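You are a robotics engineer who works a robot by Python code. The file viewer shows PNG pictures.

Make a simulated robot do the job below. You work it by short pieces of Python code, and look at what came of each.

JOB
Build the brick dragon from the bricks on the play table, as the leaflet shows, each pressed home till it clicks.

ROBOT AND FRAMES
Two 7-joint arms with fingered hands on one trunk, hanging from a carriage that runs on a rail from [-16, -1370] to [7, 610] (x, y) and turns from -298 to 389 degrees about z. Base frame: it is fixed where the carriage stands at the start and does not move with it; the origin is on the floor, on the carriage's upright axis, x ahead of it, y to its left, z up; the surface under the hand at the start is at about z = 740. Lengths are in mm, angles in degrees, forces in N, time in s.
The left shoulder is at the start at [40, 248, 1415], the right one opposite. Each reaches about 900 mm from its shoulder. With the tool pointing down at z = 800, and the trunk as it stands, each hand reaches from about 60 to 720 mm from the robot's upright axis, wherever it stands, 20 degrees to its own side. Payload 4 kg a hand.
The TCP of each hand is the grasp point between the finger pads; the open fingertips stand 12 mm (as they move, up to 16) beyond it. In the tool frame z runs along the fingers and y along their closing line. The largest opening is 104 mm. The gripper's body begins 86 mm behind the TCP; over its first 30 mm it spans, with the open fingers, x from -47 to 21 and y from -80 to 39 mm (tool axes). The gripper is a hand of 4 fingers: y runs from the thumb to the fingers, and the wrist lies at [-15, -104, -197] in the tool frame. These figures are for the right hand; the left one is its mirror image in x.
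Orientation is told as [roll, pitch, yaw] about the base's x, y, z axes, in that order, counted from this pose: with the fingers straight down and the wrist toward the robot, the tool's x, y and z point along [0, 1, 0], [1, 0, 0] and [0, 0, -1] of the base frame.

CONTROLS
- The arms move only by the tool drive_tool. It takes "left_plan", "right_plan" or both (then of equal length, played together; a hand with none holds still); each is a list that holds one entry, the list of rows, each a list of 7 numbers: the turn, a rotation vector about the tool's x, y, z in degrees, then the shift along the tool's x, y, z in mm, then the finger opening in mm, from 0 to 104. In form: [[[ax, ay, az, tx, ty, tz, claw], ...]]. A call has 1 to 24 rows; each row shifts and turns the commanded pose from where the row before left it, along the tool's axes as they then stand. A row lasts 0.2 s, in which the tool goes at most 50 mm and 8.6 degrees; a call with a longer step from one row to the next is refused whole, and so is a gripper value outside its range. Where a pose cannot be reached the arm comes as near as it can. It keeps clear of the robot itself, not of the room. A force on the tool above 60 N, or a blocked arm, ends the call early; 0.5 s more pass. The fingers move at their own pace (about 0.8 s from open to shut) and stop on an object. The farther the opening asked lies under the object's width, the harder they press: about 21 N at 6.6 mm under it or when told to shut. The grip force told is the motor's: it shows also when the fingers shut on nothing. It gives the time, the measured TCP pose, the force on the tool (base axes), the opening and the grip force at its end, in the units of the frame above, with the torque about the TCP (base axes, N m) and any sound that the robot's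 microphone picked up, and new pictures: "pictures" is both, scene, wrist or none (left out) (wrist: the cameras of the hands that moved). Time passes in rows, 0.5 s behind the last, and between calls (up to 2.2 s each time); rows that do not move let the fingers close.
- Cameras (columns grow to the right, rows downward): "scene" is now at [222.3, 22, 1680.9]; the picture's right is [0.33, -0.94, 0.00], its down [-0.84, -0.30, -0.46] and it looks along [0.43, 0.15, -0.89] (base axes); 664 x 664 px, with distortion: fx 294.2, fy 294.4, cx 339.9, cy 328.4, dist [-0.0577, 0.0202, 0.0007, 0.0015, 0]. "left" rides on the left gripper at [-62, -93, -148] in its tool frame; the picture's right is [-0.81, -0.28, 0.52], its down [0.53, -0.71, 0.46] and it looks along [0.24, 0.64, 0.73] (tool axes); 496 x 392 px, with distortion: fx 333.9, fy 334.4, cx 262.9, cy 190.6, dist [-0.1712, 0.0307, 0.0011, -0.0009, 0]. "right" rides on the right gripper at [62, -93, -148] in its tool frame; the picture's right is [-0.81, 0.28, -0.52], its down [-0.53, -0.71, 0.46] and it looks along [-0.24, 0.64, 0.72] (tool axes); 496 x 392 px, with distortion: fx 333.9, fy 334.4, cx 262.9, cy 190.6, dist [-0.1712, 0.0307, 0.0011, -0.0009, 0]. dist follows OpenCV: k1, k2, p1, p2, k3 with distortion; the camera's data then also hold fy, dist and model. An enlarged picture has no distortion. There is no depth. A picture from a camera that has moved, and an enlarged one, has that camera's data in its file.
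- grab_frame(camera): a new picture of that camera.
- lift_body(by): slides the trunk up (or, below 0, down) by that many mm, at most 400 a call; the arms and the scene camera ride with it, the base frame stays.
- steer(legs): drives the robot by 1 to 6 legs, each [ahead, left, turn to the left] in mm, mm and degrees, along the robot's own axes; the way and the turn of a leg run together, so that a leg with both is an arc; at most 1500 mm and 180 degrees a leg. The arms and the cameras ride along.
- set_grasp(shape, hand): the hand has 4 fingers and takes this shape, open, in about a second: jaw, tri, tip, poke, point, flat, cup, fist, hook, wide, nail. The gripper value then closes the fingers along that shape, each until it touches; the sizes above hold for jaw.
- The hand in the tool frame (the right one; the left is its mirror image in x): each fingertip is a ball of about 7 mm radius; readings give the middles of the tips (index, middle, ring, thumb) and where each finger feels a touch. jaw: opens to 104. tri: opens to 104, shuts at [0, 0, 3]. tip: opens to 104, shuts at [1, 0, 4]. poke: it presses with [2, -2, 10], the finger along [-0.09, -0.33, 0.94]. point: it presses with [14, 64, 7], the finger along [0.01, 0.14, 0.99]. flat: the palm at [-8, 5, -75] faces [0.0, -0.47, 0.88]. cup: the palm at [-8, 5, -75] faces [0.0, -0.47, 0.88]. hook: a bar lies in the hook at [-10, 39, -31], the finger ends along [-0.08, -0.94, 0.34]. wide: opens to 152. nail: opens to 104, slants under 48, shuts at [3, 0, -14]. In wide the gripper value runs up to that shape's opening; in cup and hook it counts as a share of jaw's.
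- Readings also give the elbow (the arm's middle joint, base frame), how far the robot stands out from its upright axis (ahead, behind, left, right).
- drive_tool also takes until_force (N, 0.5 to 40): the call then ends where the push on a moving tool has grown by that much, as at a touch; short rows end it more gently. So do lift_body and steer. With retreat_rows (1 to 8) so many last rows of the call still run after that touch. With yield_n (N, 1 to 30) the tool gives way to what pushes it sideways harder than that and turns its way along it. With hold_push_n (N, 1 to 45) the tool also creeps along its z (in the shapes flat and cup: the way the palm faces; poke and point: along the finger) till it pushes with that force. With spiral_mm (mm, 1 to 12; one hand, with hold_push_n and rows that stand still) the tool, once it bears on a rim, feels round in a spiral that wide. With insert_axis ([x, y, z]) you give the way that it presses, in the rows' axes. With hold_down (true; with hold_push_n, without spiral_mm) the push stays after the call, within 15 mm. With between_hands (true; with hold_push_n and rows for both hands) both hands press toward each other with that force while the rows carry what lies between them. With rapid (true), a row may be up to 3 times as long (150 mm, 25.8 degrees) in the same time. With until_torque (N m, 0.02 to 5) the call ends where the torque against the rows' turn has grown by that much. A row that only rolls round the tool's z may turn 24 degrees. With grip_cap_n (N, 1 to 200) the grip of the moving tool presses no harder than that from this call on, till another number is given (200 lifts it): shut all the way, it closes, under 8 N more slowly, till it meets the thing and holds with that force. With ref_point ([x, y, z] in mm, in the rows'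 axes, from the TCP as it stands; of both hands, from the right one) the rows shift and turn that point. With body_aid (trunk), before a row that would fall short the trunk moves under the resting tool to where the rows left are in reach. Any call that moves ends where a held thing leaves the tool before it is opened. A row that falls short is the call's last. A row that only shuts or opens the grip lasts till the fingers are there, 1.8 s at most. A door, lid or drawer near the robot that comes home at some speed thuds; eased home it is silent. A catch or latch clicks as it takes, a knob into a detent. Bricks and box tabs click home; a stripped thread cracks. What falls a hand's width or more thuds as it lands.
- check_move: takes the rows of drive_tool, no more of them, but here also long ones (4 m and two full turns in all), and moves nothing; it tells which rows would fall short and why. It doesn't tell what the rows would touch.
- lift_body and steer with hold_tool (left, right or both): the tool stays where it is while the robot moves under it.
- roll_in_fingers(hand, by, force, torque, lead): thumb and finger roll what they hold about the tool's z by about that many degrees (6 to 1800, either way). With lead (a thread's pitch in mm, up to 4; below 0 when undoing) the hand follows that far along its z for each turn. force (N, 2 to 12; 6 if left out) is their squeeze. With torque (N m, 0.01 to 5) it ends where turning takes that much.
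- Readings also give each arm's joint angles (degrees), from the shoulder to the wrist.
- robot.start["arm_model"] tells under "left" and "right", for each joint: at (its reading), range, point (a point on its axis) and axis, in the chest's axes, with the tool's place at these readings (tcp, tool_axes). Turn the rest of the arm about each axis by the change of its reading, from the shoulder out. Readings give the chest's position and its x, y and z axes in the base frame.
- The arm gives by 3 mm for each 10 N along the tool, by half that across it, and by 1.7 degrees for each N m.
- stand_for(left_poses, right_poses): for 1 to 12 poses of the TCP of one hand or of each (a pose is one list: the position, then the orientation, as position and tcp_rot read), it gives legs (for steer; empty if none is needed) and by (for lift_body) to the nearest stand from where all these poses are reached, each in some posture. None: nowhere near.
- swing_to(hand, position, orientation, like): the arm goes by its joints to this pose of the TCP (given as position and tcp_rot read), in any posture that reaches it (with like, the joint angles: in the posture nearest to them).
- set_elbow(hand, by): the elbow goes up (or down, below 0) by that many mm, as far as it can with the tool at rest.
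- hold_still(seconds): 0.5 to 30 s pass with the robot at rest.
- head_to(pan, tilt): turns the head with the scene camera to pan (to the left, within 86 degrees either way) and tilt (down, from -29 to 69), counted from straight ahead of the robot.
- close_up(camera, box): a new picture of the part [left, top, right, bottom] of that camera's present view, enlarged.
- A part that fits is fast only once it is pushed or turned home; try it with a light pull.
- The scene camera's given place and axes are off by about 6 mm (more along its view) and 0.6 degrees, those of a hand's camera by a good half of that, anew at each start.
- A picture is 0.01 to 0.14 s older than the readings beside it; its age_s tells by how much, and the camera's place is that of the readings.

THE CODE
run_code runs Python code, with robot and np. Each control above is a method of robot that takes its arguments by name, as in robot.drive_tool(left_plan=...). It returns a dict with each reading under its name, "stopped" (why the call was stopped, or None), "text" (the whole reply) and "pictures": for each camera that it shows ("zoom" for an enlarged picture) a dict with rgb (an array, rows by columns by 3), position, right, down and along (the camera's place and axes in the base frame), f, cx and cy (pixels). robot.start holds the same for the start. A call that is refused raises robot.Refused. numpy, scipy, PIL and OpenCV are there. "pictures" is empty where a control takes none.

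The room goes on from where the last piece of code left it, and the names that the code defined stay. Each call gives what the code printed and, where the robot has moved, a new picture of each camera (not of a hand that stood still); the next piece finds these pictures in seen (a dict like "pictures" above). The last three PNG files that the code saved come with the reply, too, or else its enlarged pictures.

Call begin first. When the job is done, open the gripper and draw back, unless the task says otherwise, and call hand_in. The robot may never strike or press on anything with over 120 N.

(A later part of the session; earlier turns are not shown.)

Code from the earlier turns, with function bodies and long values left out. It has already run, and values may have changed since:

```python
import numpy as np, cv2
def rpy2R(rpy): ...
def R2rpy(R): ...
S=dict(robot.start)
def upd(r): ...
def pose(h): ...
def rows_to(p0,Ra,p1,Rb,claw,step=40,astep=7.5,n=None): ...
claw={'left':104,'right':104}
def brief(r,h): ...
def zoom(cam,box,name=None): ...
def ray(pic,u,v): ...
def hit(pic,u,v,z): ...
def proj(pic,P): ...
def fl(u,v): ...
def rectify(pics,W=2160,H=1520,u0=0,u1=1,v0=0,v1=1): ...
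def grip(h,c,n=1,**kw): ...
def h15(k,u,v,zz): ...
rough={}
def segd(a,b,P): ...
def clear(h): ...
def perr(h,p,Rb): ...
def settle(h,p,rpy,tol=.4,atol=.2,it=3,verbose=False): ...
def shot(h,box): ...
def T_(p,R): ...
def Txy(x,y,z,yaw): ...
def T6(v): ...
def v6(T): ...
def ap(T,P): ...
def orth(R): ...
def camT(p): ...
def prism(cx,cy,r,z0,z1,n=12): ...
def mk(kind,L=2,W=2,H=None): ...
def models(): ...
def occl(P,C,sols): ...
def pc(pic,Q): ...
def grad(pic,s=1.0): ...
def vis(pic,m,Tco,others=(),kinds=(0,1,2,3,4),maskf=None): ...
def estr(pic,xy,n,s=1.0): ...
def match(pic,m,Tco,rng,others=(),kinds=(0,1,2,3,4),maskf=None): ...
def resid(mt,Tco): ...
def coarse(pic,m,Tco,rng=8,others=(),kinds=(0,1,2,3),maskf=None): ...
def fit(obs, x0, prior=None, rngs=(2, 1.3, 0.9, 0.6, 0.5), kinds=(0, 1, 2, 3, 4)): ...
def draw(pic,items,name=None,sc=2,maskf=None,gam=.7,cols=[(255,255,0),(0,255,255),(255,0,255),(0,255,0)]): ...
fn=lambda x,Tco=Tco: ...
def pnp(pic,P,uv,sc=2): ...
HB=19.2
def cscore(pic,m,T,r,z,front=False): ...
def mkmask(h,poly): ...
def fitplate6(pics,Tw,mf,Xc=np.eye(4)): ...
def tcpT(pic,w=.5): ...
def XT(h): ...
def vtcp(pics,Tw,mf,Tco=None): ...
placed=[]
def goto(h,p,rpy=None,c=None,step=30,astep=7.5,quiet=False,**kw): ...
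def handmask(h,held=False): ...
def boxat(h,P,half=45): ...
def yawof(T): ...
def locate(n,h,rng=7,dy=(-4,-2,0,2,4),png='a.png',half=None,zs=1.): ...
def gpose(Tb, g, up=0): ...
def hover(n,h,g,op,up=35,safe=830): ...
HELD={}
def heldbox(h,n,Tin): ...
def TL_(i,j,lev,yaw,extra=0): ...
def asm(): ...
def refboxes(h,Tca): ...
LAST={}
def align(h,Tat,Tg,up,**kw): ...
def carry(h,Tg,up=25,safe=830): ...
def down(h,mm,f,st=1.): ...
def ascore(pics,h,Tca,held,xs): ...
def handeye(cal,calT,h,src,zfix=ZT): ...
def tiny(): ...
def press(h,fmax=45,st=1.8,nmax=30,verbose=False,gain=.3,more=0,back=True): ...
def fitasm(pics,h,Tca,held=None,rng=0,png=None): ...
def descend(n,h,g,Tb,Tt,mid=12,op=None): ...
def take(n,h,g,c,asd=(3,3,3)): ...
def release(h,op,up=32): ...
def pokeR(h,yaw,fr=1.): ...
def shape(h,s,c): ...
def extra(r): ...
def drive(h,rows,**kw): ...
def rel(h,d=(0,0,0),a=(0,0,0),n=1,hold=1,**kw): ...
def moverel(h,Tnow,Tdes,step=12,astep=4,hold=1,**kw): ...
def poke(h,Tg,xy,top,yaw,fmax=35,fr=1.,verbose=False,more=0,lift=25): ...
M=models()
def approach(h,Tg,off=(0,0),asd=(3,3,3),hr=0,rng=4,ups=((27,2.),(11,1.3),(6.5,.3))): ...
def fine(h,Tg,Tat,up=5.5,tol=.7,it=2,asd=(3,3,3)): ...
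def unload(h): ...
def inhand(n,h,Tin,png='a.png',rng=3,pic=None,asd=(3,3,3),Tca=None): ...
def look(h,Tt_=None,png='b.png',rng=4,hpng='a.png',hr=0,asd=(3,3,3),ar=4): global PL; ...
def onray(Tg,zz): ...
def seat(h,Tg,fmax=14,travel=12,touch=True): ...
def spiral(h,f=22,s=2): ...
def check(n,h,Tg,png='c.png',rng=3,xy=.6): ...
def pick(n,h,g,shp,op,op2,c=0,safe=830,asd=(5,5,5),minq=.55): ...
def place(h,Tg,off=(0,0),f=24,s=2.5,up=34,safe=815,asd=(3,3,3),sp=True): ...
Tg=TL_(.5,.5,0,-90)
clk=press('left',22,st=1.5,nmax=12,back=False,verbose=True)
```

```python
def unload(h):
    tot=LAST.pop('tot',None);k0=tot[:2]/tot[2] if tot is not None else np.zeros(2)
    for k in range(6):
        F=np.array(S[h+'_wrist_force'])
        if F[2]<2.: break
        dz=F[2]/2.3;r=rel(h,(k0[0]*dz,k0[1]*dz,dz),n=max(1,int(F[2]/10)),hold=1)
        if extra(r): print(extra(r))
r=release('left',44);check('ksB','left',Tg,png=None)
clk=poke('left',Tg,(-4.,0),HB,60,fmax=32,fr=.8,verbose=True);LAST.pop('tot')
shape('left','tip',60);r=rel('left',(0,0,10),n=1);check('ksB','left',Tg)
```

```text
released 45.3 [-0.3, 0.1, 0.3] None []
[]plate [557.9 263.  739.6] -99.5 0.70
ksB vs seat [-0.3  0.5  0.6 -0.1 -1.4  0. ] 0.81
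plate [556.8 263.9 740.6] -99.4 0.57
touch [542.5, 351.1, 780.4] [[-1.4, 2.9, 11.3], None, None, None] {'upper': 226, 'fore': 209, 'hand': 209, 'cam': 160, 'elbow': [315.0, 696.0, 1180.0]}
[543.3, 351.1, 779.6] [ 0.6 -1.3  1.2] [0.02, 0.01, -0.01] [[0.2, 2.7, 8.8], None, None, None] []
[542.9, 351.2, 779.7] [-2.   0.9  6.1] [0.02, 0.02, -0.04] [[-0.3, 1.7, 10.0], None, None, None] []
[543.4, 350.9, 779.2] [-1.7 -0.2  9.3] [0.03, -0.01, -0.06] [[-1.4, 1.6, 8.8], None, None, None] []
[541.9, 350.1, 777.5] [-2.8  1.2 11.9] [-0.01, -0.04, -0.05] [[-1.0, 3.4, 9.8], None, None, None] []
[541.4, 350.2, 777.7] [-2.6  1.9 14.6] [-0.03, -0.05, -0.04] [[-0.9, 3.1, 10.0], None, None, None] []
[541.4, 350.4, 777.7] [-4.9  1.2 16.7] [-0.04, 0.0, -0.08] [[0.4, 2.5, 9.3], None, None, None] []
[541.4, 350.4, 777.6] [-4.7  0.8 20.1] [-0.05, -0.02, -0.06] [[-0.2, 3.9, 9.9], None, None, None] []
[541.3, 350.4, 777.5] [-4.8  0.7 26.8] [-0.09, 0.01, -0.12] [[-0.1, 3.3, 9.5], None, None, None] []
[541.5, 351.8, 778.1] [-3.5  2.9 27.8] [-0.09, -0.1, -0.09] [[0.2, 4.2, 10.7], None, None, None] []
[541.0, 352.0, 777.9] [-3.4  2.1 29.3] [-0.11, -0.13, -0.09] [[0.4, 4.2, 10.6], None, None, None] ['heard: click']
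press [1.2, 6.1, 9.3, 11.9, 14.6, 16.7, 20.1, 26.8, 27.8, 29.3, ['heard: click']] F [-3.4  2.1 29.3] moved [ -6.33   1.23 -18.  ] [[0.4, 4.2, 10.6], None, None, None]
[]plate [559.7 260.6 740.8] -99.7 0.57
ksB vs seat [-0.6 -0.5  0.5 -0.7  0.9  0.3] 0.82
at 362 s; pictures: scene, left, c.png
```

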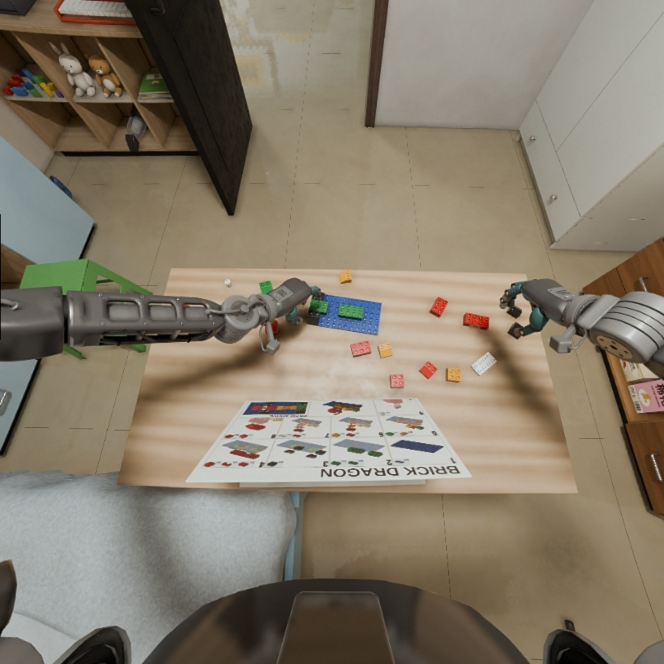

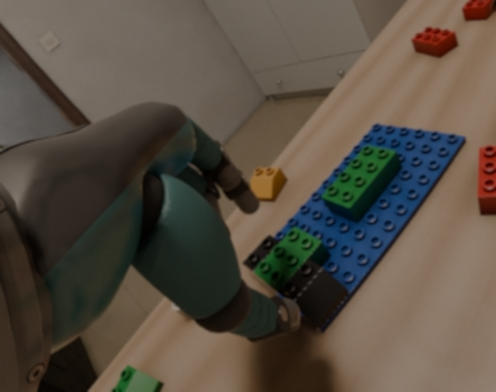

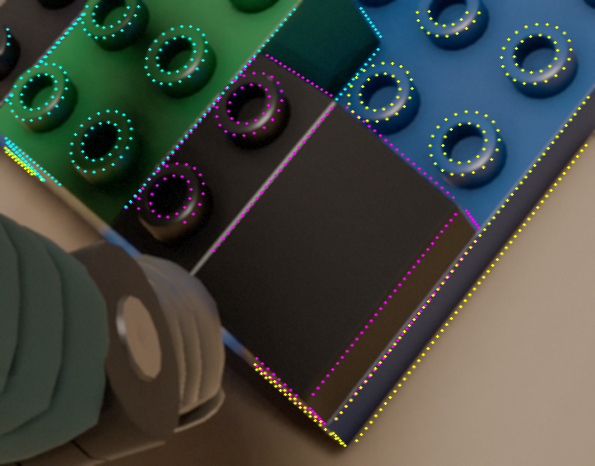

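```python
placed.append(('ksB',Tg))
def park(h):
    p=pose(h)[0]
    if p[2]<880: goto(h,[p[0],p[1],max(p[2]+40,860)],quiet=True)
    goto(h,[480,620,900] if h=='left' else [480,-80,900],[0,0,-30 if h=='left' else 30])
park('left')
for n in('ksC','ksD','arch','w24','r23b','y22','rs','r22b','ysB','r23a','ysA'): rough[n][1]-=(rough[n][1]-240)*.028
Tin=pick('ksC','right',(-4.5,0,18.3,90),'tip',48,44,c=21,safe=830)
```

```text
left at [481.5, 618.2, 899.5] [-0.1, 0.0, -30.1] {'upper': 260, 'fore': 297, 'hand': 244, 'cam': 224, 'elbow': [121.0, 842.0, 1247.0]}
right at [565.5, -202.6, 791.0] [-0.1, 0.0, 54.9] {'upper': 262, 'fore': 367, 'hand': 381, 'cam': 396, 'elbow': [218.0, -240.0, 1166.0]}
ksC at [ 571.11 -209.52  738.21  -36.93] {'n': 238, 'nv': 262, 'inl': 0.85, 'med': 0.075, 'sd': [0.31, 0.15, 0.54, 0.2]}
ksC at [ 571.82 -209.26  738.3   -36.73] {'n': 275, 'nv': 292, 'inl': 0.89, 'med': 0.078, 'sd': [0.28, 0.14, 0.47, 0.19]}
right pos [567.0, -205.3, 756.9] rot [-0.2, 0.0, 53.1] F [0.7, 0.2, -0.3] w 44.1 gf 0.0 stop None t 375.9
{'upper': 251, 'fore': 339, 'hand': 381, 'cam': 386, 'elbow': [219.0, -225.0, 1130.0]} None
w 28.1 gf 20.9 [[-0.3, 15.1, 3.2], None, None, [0.2, -15.9, 2.0]]
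w 28.2 gf 20.8 []
hand [-5.8  1.4 17.2] [ -1.    0.1 -88.7] 0.81
at 379 s; pictures: scene, right, left, b.png, a.png
```

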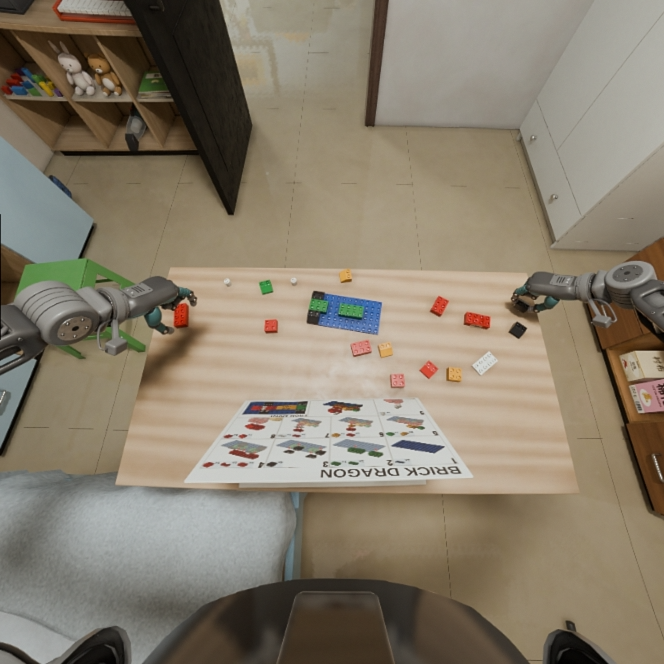

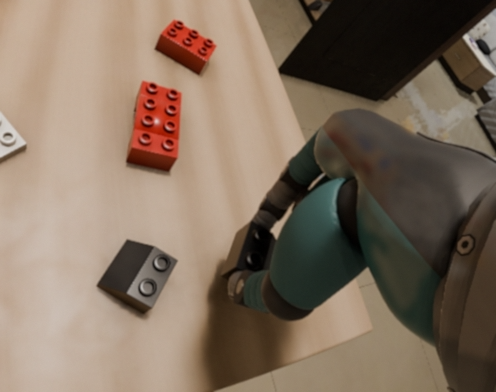

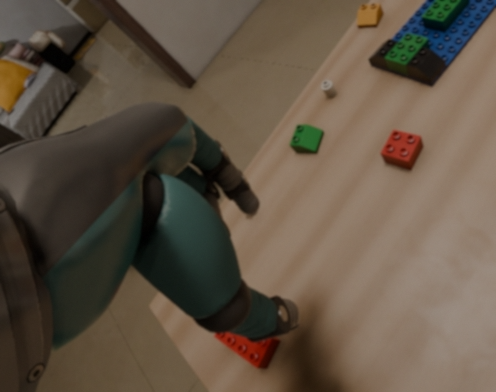

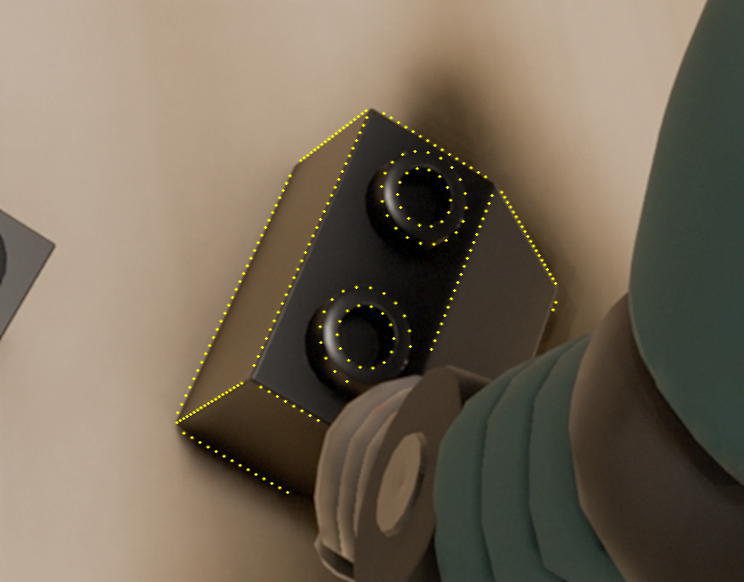

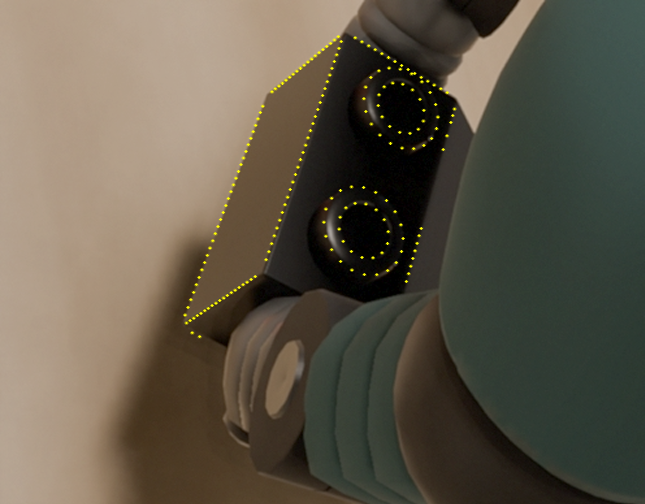

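```python
def place(h,Tg,off=(0,0),f=18,up=34,safe=815,asd=(3,3,3),nmax=10):
    n=HELD[h][0];inhand(n,h,HELD[h][1],png=None,rng=2,asd=asd)
    carry(h,Tg,up=up,safe=safe);Tat=approach(h,Tg,off=off,hr=2,asd=asd);Tat=fine(h,Tg,Tat,asd=asd,tol=.7,it=3)
    return setdown(h,Tg,f,asd,nmax)
def setdown(h,Tg,f=18,asd=(3,3,3),nmax=10):
    E=LAST['E'];assert LAST['ok'] and LAST['ihq']>.45 and np.hypot(E[0],E[1])<2 and abs(E[5])<3,'not aligned'
    r=rel(h,(0,0,-6),n=6,hold=0,until_force=3);clk='click' in r['text'];print('touch',r[h+'_position'],r['stopped'] is not None,clk)
    if not clk: clk=press(h,f,st=1.5,nmax=nmax,back=False)
    unload(h);Tat=look(h,Tg,png=None,hpng='a.png',rng=5,hr=3,asd=asd);print('CLICK' if clk else 'no click');return clk
Tg=TL_(7.5,4.5,0,90)
clk=place('right',Tg,off=(0,1),safe=825)
if clk: r=release('right',44);check('ksC','right',Tg);placed.append(('ksC',Tg))
```

```text
hand [-5.9  1.6 17.3] [ -1.    0.2 -88.7] 0.82
right at [578.2, 223.3, 795.1] [-0.1, -1.1, 79.1] {'upper': 220, 'fore': 272, 'hand': 262, 'cam': 254, 'elbow': [329.0, -95.0, 1139.0]}
plate [560.6 263.  739.1] -99.4 0.77 | hand [-5.1  1.6 17.9] [ -0.7   1.2 -90.8] 0.84 | vs seat [-2.5 -1.8 31.4  0.1  1.1 -2.3]
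plate [559.3 263.1 738.7] -99.3 0.78 | hand [-5.1  1.7 18.1] [ -0.8   1.3 -90.8] 0.84 | vs seat [ 2.4 -0.3 27.1 -0.4 -0.3 -0.2]
plate [560.3 262.2 738.8] -99.3 0.78 | hand [-5.1  1.8 18.1] [ -0.6   1.4 -90.6] 0.85 | vs seat [ 1.6 -0.6 11.3  0.3 -0.   0.1]
plate [561.3 262.7 740.2] -99.4 0.77 | hand [-5.2  1.9 18.1] [ -0.5   1.2 -90.6] 0.85 | vs seat [ 1.3 -0.3  6.8 -0.1  0.2  0.1]
plate [560.1 262.5 739.3] -99.5 0.78 | hand [-5.2  1.9 18.2] [ -0.7   1.2 -90.7] 0.83 | vs seat [ 0.4  1.1  5.6 -0.2 -0.2  0.1]
plate [559.4 262.5 740. ] -99.6 0.77 | hand [-5.1  1.8 18.2] [ -0.7   1.4 -90.7] 0.81 | vs seat [ 0.5 -0.   5.7  0.   0.2  0. ]
touch [580.3, 225.1, 765.0] True False
press [3.0, 3.4, 7.5, 10.2, 10.9, 11.5, 14.7, 19.5] F [-3.8 -0.2 19.5] moved [ -2.1   -0.72 -12.  ] [[0.4, 15.9, 2.6], None, None, [2.8, -17.6, 4.8]]
plate [559.8 262.1 739.5] -99.4 0.78 | hand [-5.1  1.5 17.5] [ -0.9   1.  -90.6] 0.82 | vs seat [ 0.1  0.1  0.3 -0.2 -0.3 -0.3]
no click
at 396 s; pictures: scene, right, b.png, a.png
```

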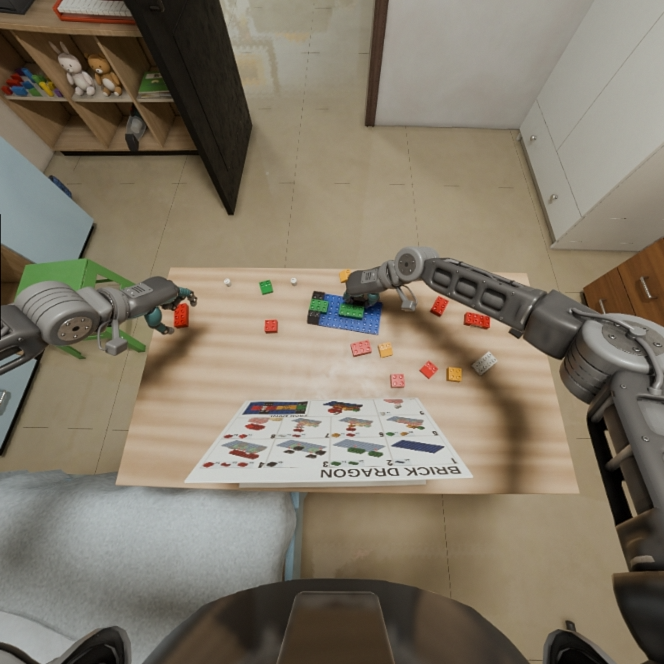

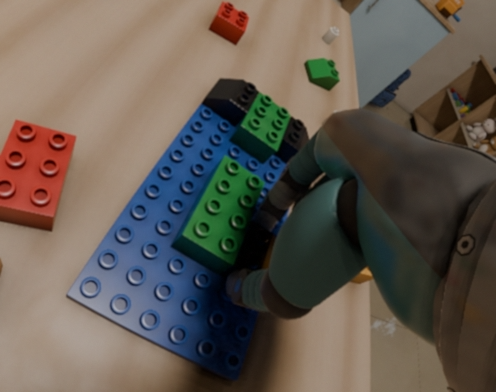

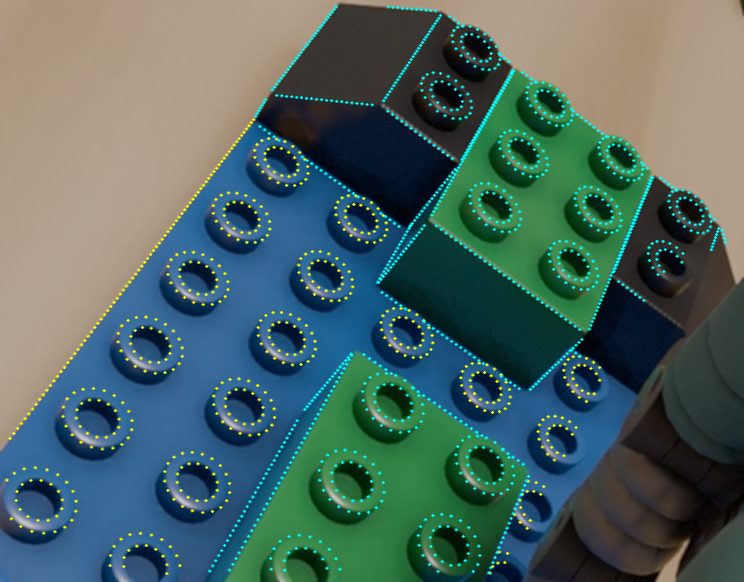

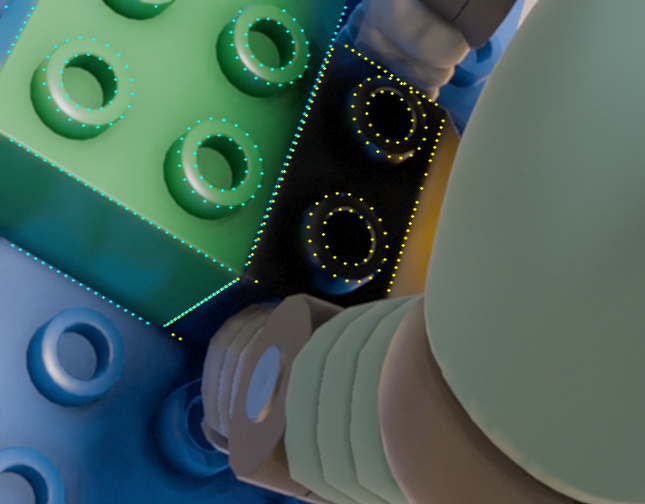

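```python
def finish(n,h,Tg,clk,op,xy,yaw,fmax=32,top=None,shp='tip',fr=.8):
    if h in HELD: release(h,op)
    if not clk:
        clk=poke(h,Tg,xy,M[n]['H'] if top is None else top,yaw,fmax=fmax,fr=fr,lift=40);LAST.pop('tot',None)
        shape(h,shp,50)
    check(n,h,Tg,rng=5)
    if clk: placed.append((n,Tg))
    print(n,'CLICKED' if clk else 'NOT CLICKED');return clk
clk=finish('ksC','right',Tg,clk,44,(-4,0),130)
```

```text
released 45.0 [-0.6, -0.7, -0.6] None []
[]plate [560.7 261.9 739.7] -99.2 0.77
touch [582.4, 221.7, 777.7] [[5.4, -0.4, 7.0], None, None, None] {'upper': 199, 'fore': 188, 'hand': 223, 'cam': 186, 'elbow': [256.0, -141.0, 1049.0]}
press [3.1, 3.5, 6.6, 9.9, 12.6, 14.2, 17.0, 15.7, ['heard: click']] F [ 1.  -1.1 15.7] moved [ -0.57  -2.31 -14.4 ] [[3.1, 1.4, 7.7], None, None, None]
[]plate [557.1 262.9 738.4] -100.0 0.76
ksC vs seat [ 0.6  0.1 -1.1 -0.   0.5 -0.4] 0.86
ksC CLICKED
at 416 s; pictures: scene, right, c.png
```

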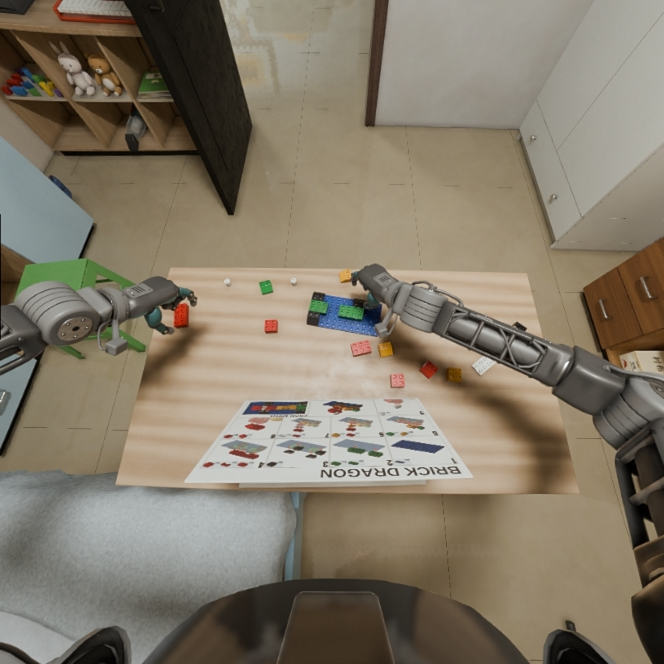

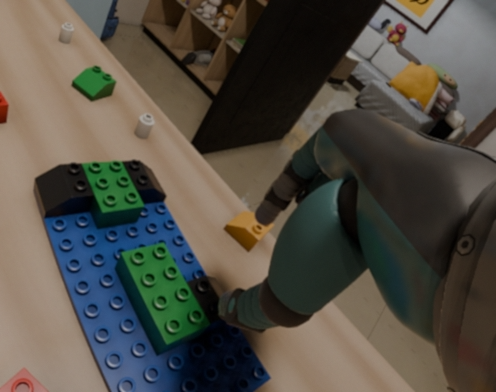

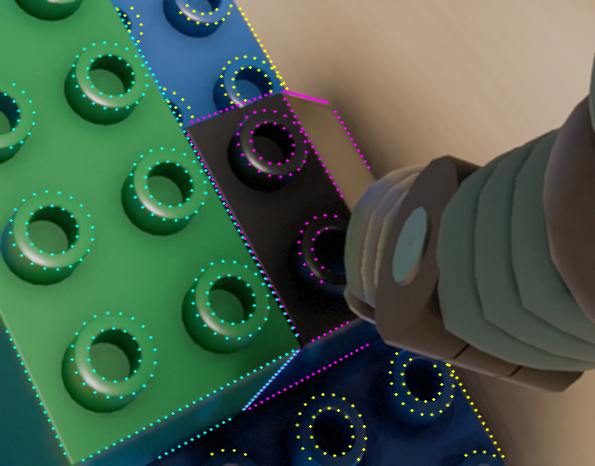

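```python
def elbow(h,zmin=1120):
    if S[h+'_elbow'][2]<zmin: upd(robot.set_elbow(hand=h,by=zmin+50-S[h+'_elbow'][2]))
elbow('right')
Tin=pick('ksD','right',(-4.,0,19,-90),'tip',48,44,c=21,safe=830)
Tg=TL_(7.5,.5,0,-90)
clk=place('right',Tg,off=(0,-1),safe=825,f=19)
if clk or LAST['E'][2]<2: clk=finish('ksD','right',Tg,clk,44,(-4,0),130)
```

```text
right at [511.4, -196.0, 791.4] [0.0, 0.2, 53.0] {'upper': 267, 'fore': 394, 'hand': 344, 'cam': 363, 'elbow': [180.0, -266.0, 1202.0]}
ksD at [ 510.76 -200.52  738.98  140.76] {'n': 204, 'nv': 229, 'inl': 0.76, 'med': 0.079, 'sd': [0.27, 0.13, 0.52, 0.24]}
ksD at [ 511.2  -200.16  737.49  141.31] {'n': 253, 'nv': 276, 'inl': 0.8, 'med': 0.067, 'sd': [0.22, 0.11, 0.39, 0.2]}
right pos [515.9, -202.0, 756.7] rot [0.2, -0.2, 51.0] F [0.1, 0.9, -0.3] w 43.7 gf 0.1 stop None t 427.4
{'upper': 264, 'fore': 382, 'hand': 348, 'cam': 359, 'elbow': [194.0, -256.0, 1183.0]} None
w 27.4 gf 20.8 [[-0.3, 16.3, 2.1], None, None, [-0.3, -15.9, 1.5]]
w 27.4 gf 20.9 []
hand [ 4.5  1.  16.8] [ 1.4  0.3 90.2] 0.81
hand [ 4.6  0.4 16. ] [ 1.2  0.7 90.2] 0.85
right at [523.1, 237.0, 794.0] [0.5, -1.2, 79.9] {'upper': 241, 'fore': 280, 'hand': 208, 'cam': 209, 'elbow': [341.0, -102.0, 1192.0]}
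plate [555.9 263.2 738.6] -100.2 0.72 | hand [ 5.3 -0.2 17.8] [ 2.5  1.9 89.4] 0.82 | vs seat [ 0.9 -0.6 31.5  1.6  1.5 -0.4]
plate [555.5 262.2 739. ] -100.2 0.72 | hand [ 4.6  0.4 18.6] [ 1.5  2.2 88.5] 0.77 | vs seat [ 0.   0.1 26.6 -0.8  0.2 -0.9]
plate [556.8 263.3 738.9] -100.3 0.78 | hand [ 4.4  1.1 19.2] [ 1.4  2.2 88.8] 0.85 | vs seat [ 0.9 -1.4  9.3 -0.3 -0.1  0.4]
plate [555.9 261.9 739.8] -99.9 0.74 | hand [ 4.3  0.9 19.7] [ 1.5  2.1 92.5] 0.81 | vs seat [ 0.7 -0.2  6.   0.   0.   3.7]
plate [557.4 262.3 739.3] -99.8 0.76 | hand [ 4.3  1.2 19.7] [ 1.6  2.2 90.9] 0.81 | vs seat [ 0.9 -0.2  5.   0.2  0.1 -1.7]
plate [557.2 262.5 738.9] -99.8 0.77 | hand [ 4.6  1.1 19.6] [ 1.3  1.9 91.2] 0.82 | vs seat [ 0.   1.1  4.9 -0.1 -0.2  0.1]
plate [557.4 262.2 738.3] -99.8 0.78 | hand [ 4.1  1.3 19.7] [ 1.4  2.  89.5] 0.84 | vs seat [-0.1 -0.7  4.8  0.  -0.1 -1.6]
touch [524.0, 233.4, 768.7] True False
press [4.7, 6.3, 9.6, 10.7, 11.8, 9.7, 12.2, 15.4, 16.2, 20.2] F [-3.2 -1.7 20.2] moved [ -2.28  -1.65 -15.  ] [[-0.1, 14.5, 3.6], None, None, [-0.4, -18.2, 3.6]]
plate [555.2 261.6 738.8] -99.6 0.75 | hand [ 4.2  1.2 19.2] [ 1.8  0.4 91.4] 0.83 | vs seat [-0.1 -0.5 -0.9  0.2 -1.6  0. ]
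no click
released 45.3 [-0.3, -0.4, -0.7] None []
[]plate [557.6 261.7 739.8] -99.5 0.58
touch [524.7, 231.9, 779.8] [[4.7, 3.8, 10.9], None, None, None] {'upper': 244, 'fore': 175, 'hand': 175, 'cam': 138, 'elbow': [340.0, -108.0, 1194.0]}
press [4.7, 8.2, 12.6, 15.2, 20.3, 22.1, 24.5, 27.1, 28.0, 30.5, ['heard: click']] F [-2.3 -1.  30.5] moved [ -6.15  -2.46 -18.  ] [[4.2, 4.7, 10.1], None, None, None]
[]plate [558.5 263.8 739.5] -99.2 0.64
ksD vs seat [-1.1 -0.4 -1.9  0.3 -1.7  0.6] 0.85
ksD CLICKED
at 474 s; pictures: scene, right, b.png, a.png, c.png
```

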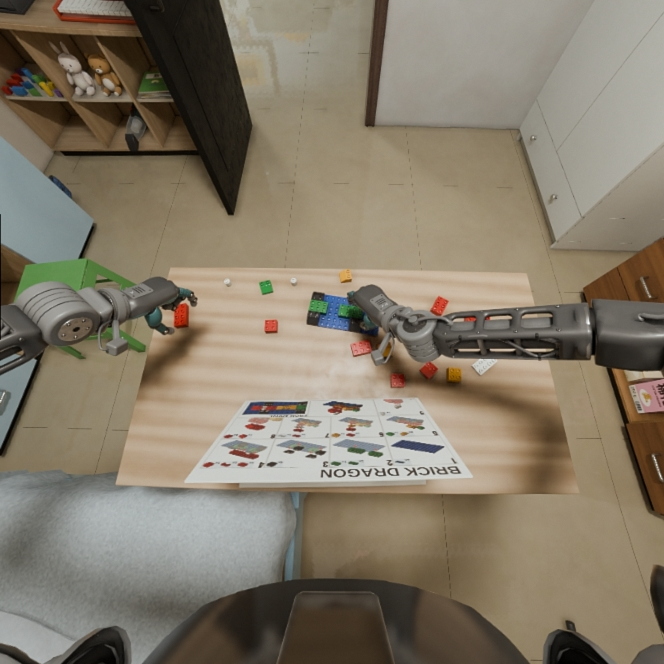

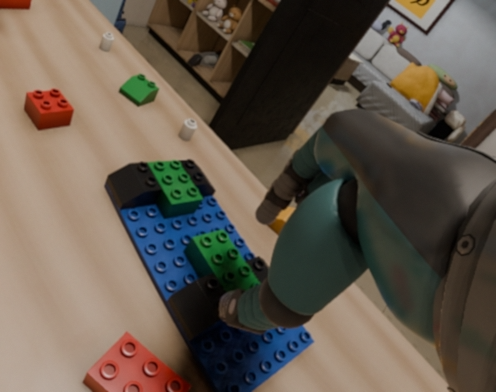

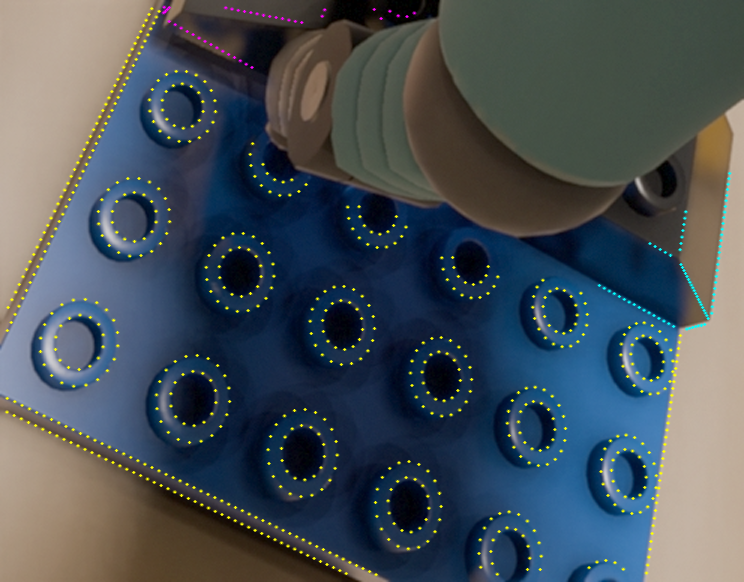

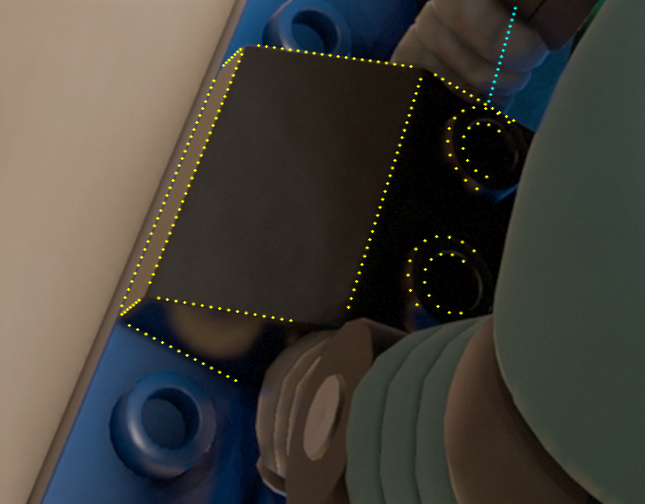

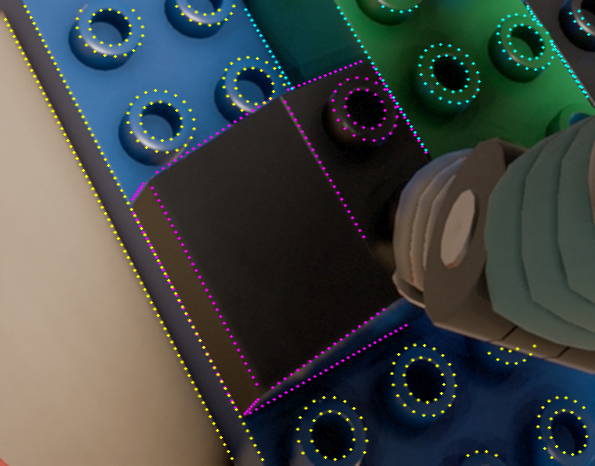

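```python
elbow('right')
Tin=pick('arch','right',(0,0,19.5,180),'tri',80,76,c=52,safe=830,asd=(3,3,3))
Tg=TL_(3.5,2.5,1,0)
clk=place('right',Tg,safe=835,f=13,up=28,nmax=8)
```

```text
Traceback (most recent call last):
  File "code61", line 3, in <module>
    Tin=pick('arch','right',(0,0,19.5,180),'tri',80,76,c=52,safe=830,asd=(3,3,3))
  File "code53", line 14, in pick
    hover(n,h,g,op,safe=safe);Tb,Tt,info=locate(n,h,png='b.png');assert info['inl']>minq
    ~~~~~^^^^^^^^^^^^^^^^^^^^
  File "code20", line 53, in hover
    goto(h,[T[0,3],T[1,3],max(safe,T[2,3])],T[:3,:3],c=op,quiet=True);goto(h,T[:3,3],T[:3,:3],step=15)
    ~~~~^^^^^^^^^^^^^^^^^^^^^^^^^^^^^^^^^^^^^^^^^^^^^^^^^^^^^^^^^^^^^
  File "code20", line 14, in goto
    if np.linalg.norm(pose(h)[0]-p)>6: raise Exception('fell short: '+r['text'])
                                       ^^^^^^^^^^^^^^^^^^^^^^^^^^^^^^^^^^^^^^^^^
Exception: fell short: clock: 480.9
left_position: [479.6, 616.6, 899.7]
left_tcp_rot: [-0.1, 0.1, -30.0]
left_wrist_force: [0.2, 0.6, -0.6]
left_mean force: [-0.45, -0.11, -0.18]
left_moment: [0.02, 0.03, -0.04]
left_gripper_width: 59.0
left_gripper_force: 0.0
left_shape: tip
left_fingertips: [[0.3, 36.9, 4.3], [9.6, -3.2, -47.2], [24.8, -7.3, -54.8], [0.4, -37.6, 2.6]]
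left_joint angles: [120.4, 79.9, -145.0, 116.2, 76.9, -28.7, 9.8]
left_elbow: [120.0, 841.7, 1246.4]
right_position: [530.9, -93.5, 828.4]
right_tcp_rot: [-0.2, 0.0, 77.0]
right_wrist_force: [0.0, -0.7, 0.2]
right_mean force: [0.11, 0.07, -0.15]
right_moment: [0.02, 0.01, 0.01]
right_gripper_width: 79.8
right_gripper_force: 0.1
right_shape: tri
right_fingertips: [[7.8, 46.5, 4.6], [-8.2, 46.4, 3.8], [-25.0, -6.5, -56.6], [-0.5, -46.6, 3.4]]
right_joint angles: [89.9, 60.4, -123.7, 77.2, -35.9, 48.3, 88.5]
right_elbow: [229.3, -241.5, 1211.8]
right joints allow a turn about the tool's z of: [40.0, -300.0]
trunk travel left (down, up): [-352.0, 411.0]
robot x, y, heading: [-0.3, 276.8, 0.0]
stands out: [578.0, 94.0, 638.0, 592.0]
chest position: [2.5, 277.1, 1231.2]
chest axes: [[1.0, 0.0, -0.0001], [0.0, 1.0, -0.0001], [0.0001, 0.0001, 1.0]]
head pan, tilt: [0.0, 68.7]
at 481 s; pictures: scene, right
```

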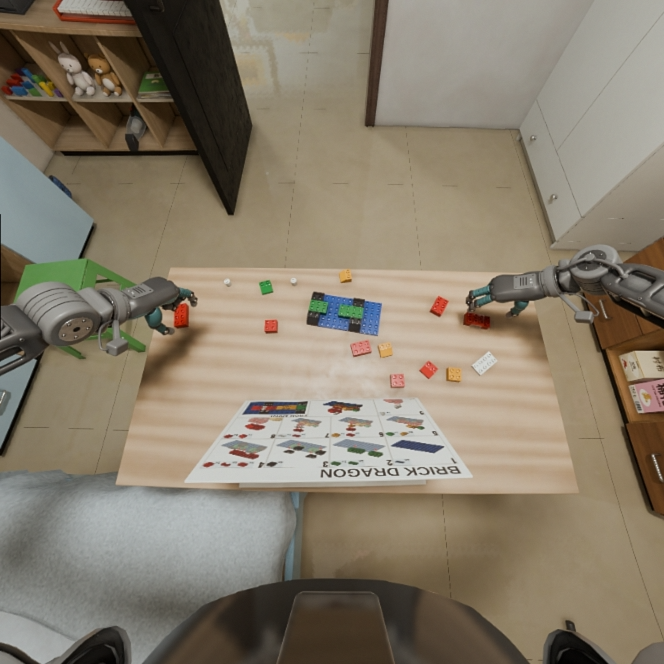

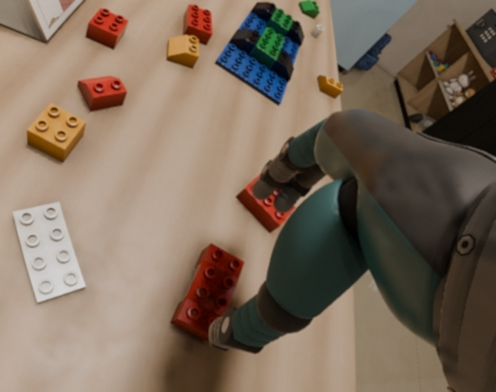

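```python
def goto(h,p,rpy=None,c=None,step=30,astep=7.5,quiet=False,**kw):
    p0,Ra=pose(h)
    Rb=Ra if rpy is None else (rpy2R(rpy) if np.ndim(rpy)==1 else rpy)
    if c is not None: claw[h]=c
    rows=rows_to(p0,Ra,np.array(p,float),Rb,claw[h],step,astep)
    ch=[rows[i:i+5] for i in range(0,len(rows),5)];ch[-1]=ch[-1]+[[0,0,0,0,0,0,claw[h]]]*2
    for c_ in ch:
        r=drive(h,c_,**kw);cl=clear(h)
        if r['stopped']: brief(r,h);raise Exception('stopped: '+r['stopped'])
        if min(cl['upper'],cl['fore']+25)<95: raise Exception('near leaflet %s'%cl)
    if not quiet: print(h,'at',r[h+'_position'],r[h+'_tcp_rot'],list(cl.values()))
    if np.linalg.norm(pose(h)[0]-p)>11: raise Exception('fell short: %s'%extra(r))
    return r
Tin=pick('arch','right',(0,0,19.5,180),'tri',80,76,c=52,safe=830,asd=(3,3,3))
Tg=TL_(3.5,2.5,1,0)
clk=place('right',Tg,safe=835,f=13,up=28,nmax=8)
```

```text
right at [535.0, -92.2, 793.1] [0.0, 0.0, 77.4] [263, 366, 282, 334, [239.0, -229.0, 1194.0]]
arch at [ 537.81  -93.31  737.32 -102.48] {'n': 446, 'nv': 550, 'inl': 0.69, 'med': 0.089, 'sd': [0.11, 0.12, 0.27, 0.09]}
arch at [ 537.44  -92.65  738.14 -102.45] {'n': 479, 'nv': 572, 'inl': 0.71, 'med': 0.094, 'sd': [0.11, 0.11, 0.26, 0.09]}
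right pos [537.0, -91.4, 757.3] rot [0.3, 0.0, 77.8] F [-0.3, 0.2, -0.8] w 78.1 gf 0.1 stop None t 485.8
{'upper': 257, 'fore': 347, 'hand': 279, 'cam': 325, 'elbow': [250.0, -213.0, 1169.0]} None
w 55.3 gf 13.4 [[8.7, 31.5, 4.4], [-8.9, 30.8, 4.0], None, [0.1, -32.6, 2.7]]
w 56.8 gf 14.4 []
hand [-0.   0.4 18.6] [ -0.3   0.2 179.2] 0.69
hand [-0.   0.3 18.5] [ -0.3   0.1 179.2] 0.68
right at [562.6, 293.2, 811.4] [-0.1, 0.1, 81.6] [235, 295, 252, 254, [363.0, -28.0, 1205.0]]
plate [557.7 263.1 738.3] -99.5 0.70 | hand [ 0.5 -0.1 18.2] [ -1.    0.  178.7] 0.69 | vs seat [ 1.8  0.2 29.  -0.6 -0.3 -0.3]
plate [558.1 263.7 738. ] -99.5 0.75 | hand [ 0.3 -0.3 17.8] [ -0.9  -0.  179.2] 0.73 | vs seat [ 0.2 -1.6 12.2  0.1 -0.5  0.3]
plate [558.1 262.9 738.1] -99.4 0.72 | hand [ 0.3 -0.2 18. ] [ -1.    0.  179.2] 0.72 | vs seat [-1.1 -0.   6.7 -0.2  0.   0.3]
plate [557.6 262.8 738.3] -99.4 0.72 | hand [ 0.2 -0.2 18. ] [ -0.9   0.1 179.3] 0.73 | vs seat [-0.  -0.   5.6 -0.1  0.1  0.4]
touch [562.0, 293.7, 785.9] True False
press [1.4, 4.8, 7.8, 9.1, 8.1, 10.1, 14.9] F [-3.1 -0.9 14.9] moved [ -0.84   0.06 -10.5 ] [[10.6, 31.1, 4.7], [-9.2, 30.2, 4.3], None, [0.2, -35.1, 4.2]]
plate [556.9 261.5 737.7] -99.1 0.76 | hand [ 0.3 -0.3 17.7] [ -2.4   0.1 179.5] 0.67 | vs seat [-0.2 -0.1 -0.1 -1.1  0.2  0.3]
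no click
at 503 s; pictures: scene, right, b.png, a.png
```

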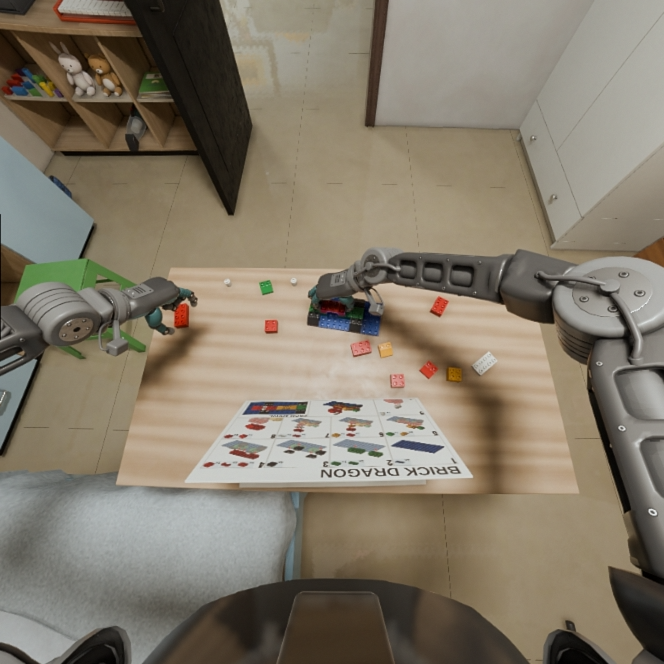

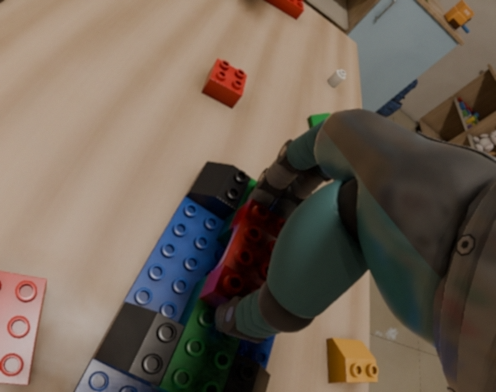

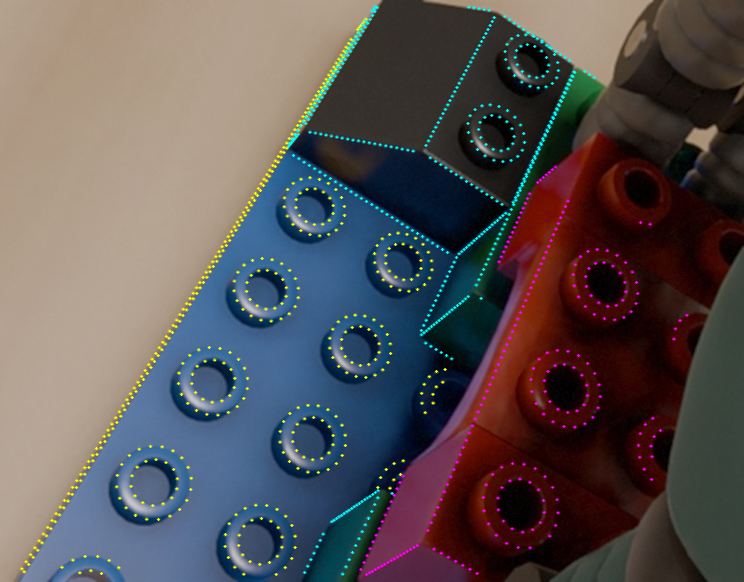

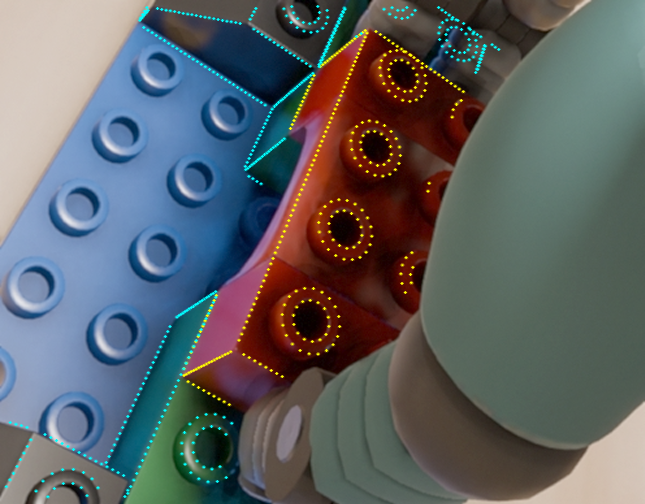

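```python
def finish(n,h,Tg,clk,op,xy,yaw,fmax=32,top=None,shp='tip',fr=.8,more=1):
    if h in HELD: release(h,op)
    if not clk:
        clk=poke(h,Tg,xy,M[n]['H'] if top is None else top,yaw,fmax=fmax,fr=fr,lift=40,more=more);LAST.pop('tot',None)
        shape(h,shp,50)
    check(n,h,Tg,rng=5)
    if clk: placed.append((n,Tg))
    print(n,'CLICKED' if clk else 'NOT CLICKED');return clk
clk=finish('arch','right',Tg,clk,74,(0,-.7),140,shp='tri',more=3)
```

```text
released 74.3 [-0.1, 0.2, -0.2] None []
[]plate [556.7 262.1 739. ] -99.2 0.59
touch [562.0, 291.1, 794.1] [[4.7, 1.4, 7.5], None, None, None] {'upper': 239, 'fore': 232, 'hand': 232, 'cam': 184, 'elbow': [354.0, -64.0, 1198.0]}
press [2.6, 5.6, ['heard: click'], 10.9, 15.2, 17.6] F [-3.2 -1.4 17.6] moved [-1.38 -1.17 -9.  ] [[5.2, 3.2, 10.4], None, None, None]
[]plate [561.3 265.3 739.8] -99.6 0.61
arch vs seat [-0.1  0.3 -0.1  0.4 -0.1  0. ] 0.74
arch CLICKED
at 521 s; pictures: scene, right, c.png
```

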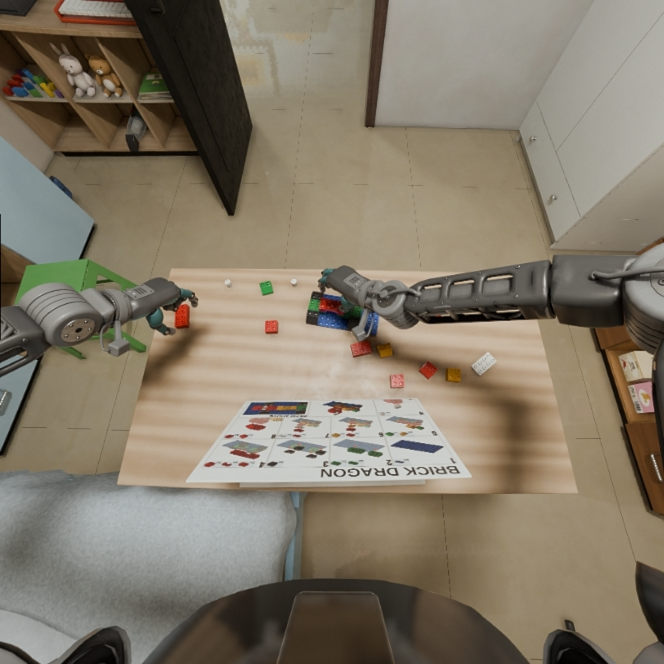

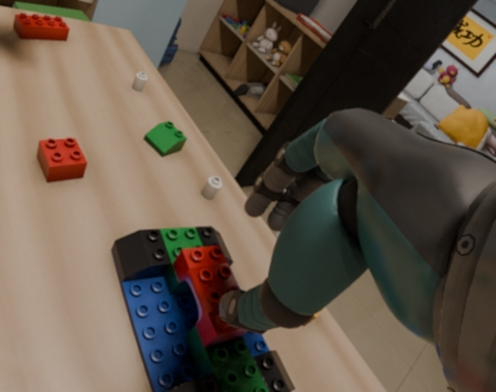

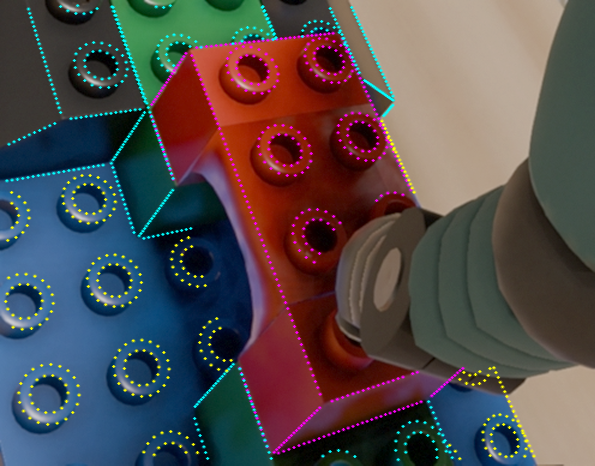

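```python
elbow('right')
Tin=pick('r23a','right',(0,0,19.3,90),'tri',46,42,c=20,safe=835,asd=(3,3,3))
Tg=TL_(7,2.5,1,0)
if Tin[0,0]*0==0: clk=place('right',Tg,off=(1,0),safe=835,f=13,up=34,nmax=8)
if clk or (LAST['E'][2]<3.4 and onray(Tg,(0,1,2,3))<.9): clk=finish('r23a','right',Tg,clk,44,(0,-.7),130,shp='tri',more=1,fmax=38)
```

```text
right at [459.0, 224.3, 792.7] [-0.1, 0.0, 13.2] [243, 161, 146, 131, [334.0, -102.0, 1189.0]]
r23a at [458.81 220.57 737.87 -76.64] {'n': 368, 'nv': 392, 'inl': 0.8, 'med': 0.085, 'sd': [0.24, 0.06, 0.44, 0.15]}
r23a at [458.52 221.21 737.31 -76.7 ] {'n': 387, 'nv': 408, 'inl': 0.8, 'med': 0.103, 'sd': [0.25, 0.06, 0.45, 0.15]}
right pos [458.3, 220.8, 758.5] rot [-0.1, 0.0, 13.2] F [-0.5, -0.3, 0.3] w 42.0 gf 0.1 stop None t 526.9
{'upper': 231, 'fore': 143, 'hand': 130, 'cam': 113, 'elbow': [336.0, -94.0, 1168.0]} None
w 25.1 gf 18.4 [[8.5, 15.6, 4.3], [-9.0, 15.4, 4.1], None, [-0.1, -16.2, 2.8]]
w 25.2 gf 16.5 []
hand [-0.8  1.  19.5] [ -0.5  -0.4 -89.8] 0.79
hand [-0.9  1.3 20. ] [ -0.6  -0.4 -89.7] 0.78
right at [557.1, 243.9, 817.7] [0.4, -0.6, -10.0] [231, 250, 244, 248, [357.0, -46.0, 1186.0]]
plate [562.1 264.9 739.3] -99.7 0.74 | hand [-0.8  1.1 19.8] [ -0.8  -0.3 -89.4] 0.77 | vs seat [-2.1  0.2 33.5 -0.3  0.1  0.3]
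plate [562.  264.6 738.8] -99.7 0.74 | hand [-0.5  1.1 19.9] [ -0.9  -0.2 -90. ] 0.79 | vs seat [ 1.3 -0.4 27.8 -0.5  0.1 -0.2]
plate [561.6 264.2 738.7] -99.7 0.76 | hand [-0.5  1.1 19.7] [ -0.8  -0.3 -90.1] 0.75 | vs seat [ 0.9  0.8 11.8  0.3  0.1 -0.3]
plate [561.4 264.1 739. ] -99.7 0.77 | hand [-0.4  1.1 19.7] [ -0.7   0.  -90.2] 0.75 | vs seat [ 1.2  0.6  6.3  0.5 -0.1  0. ]
plate [562.1 263.7 739.8] -99.7 0.78 | hand [-0.7  1.1 19.6] [ -0.8  -0.8 -90.3] 0.77 | vs seat [ 0.4  0.2  6.2 -0.3 -0.7 -0.2]
touch [555.8, 242.7, 787.0] True False
press [2.1, 3.9, 5.6, 10.0, 12.4, 13.9] F [-2.1 -0.6 13.9] moved [-0.99 -0.15 -9.  ] [[9.0, 15.3, 3.8], [-9.4, 14.8, 3.6], None, [-0.1, -17.3, 2.8]]
plate [561.3 264.  739. ] -99.8 0.78 | hand [-1.   0.7 19.3] [ -1.4  -1.4 -90.1] 0.76 | vs seat [ 0.6  0.2  1.9 -0.8 -1.4  0. ]
no click
released 43.3 [0.2, 0.5, -0.4] None []
[]plate [561.3 265.  739.4] -99.6 0.63
touch [557.1, 237.1, 799.4] [[0.0, 1.7, 10.3], None, None, None] {'upper': 239, 'fore': 212, 'hand': 212, 'cam': 176, 'elbow': [320.0, -127.0, 1165.0]}
press [5.8, 7.9, 9.7, 10.6, 8.3, 11.4, 13.7, 15.9, ['heard: click'], 18.9] F [-0.3 -0.7 18.9] moved [  0.63  -2.07 -16.2 ] [[5.0, -8.0, 3.8], None, None, None]
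[]plate [557.6 266.5 739. ] -100.0 0.63
r23a vs seat [ 0.3  0.1  0.9  1.  -0.3 -0.1] 0.84
r23a CLICKED
at 565 s; pictures: scene, right, b.png, a.png, c.png
```

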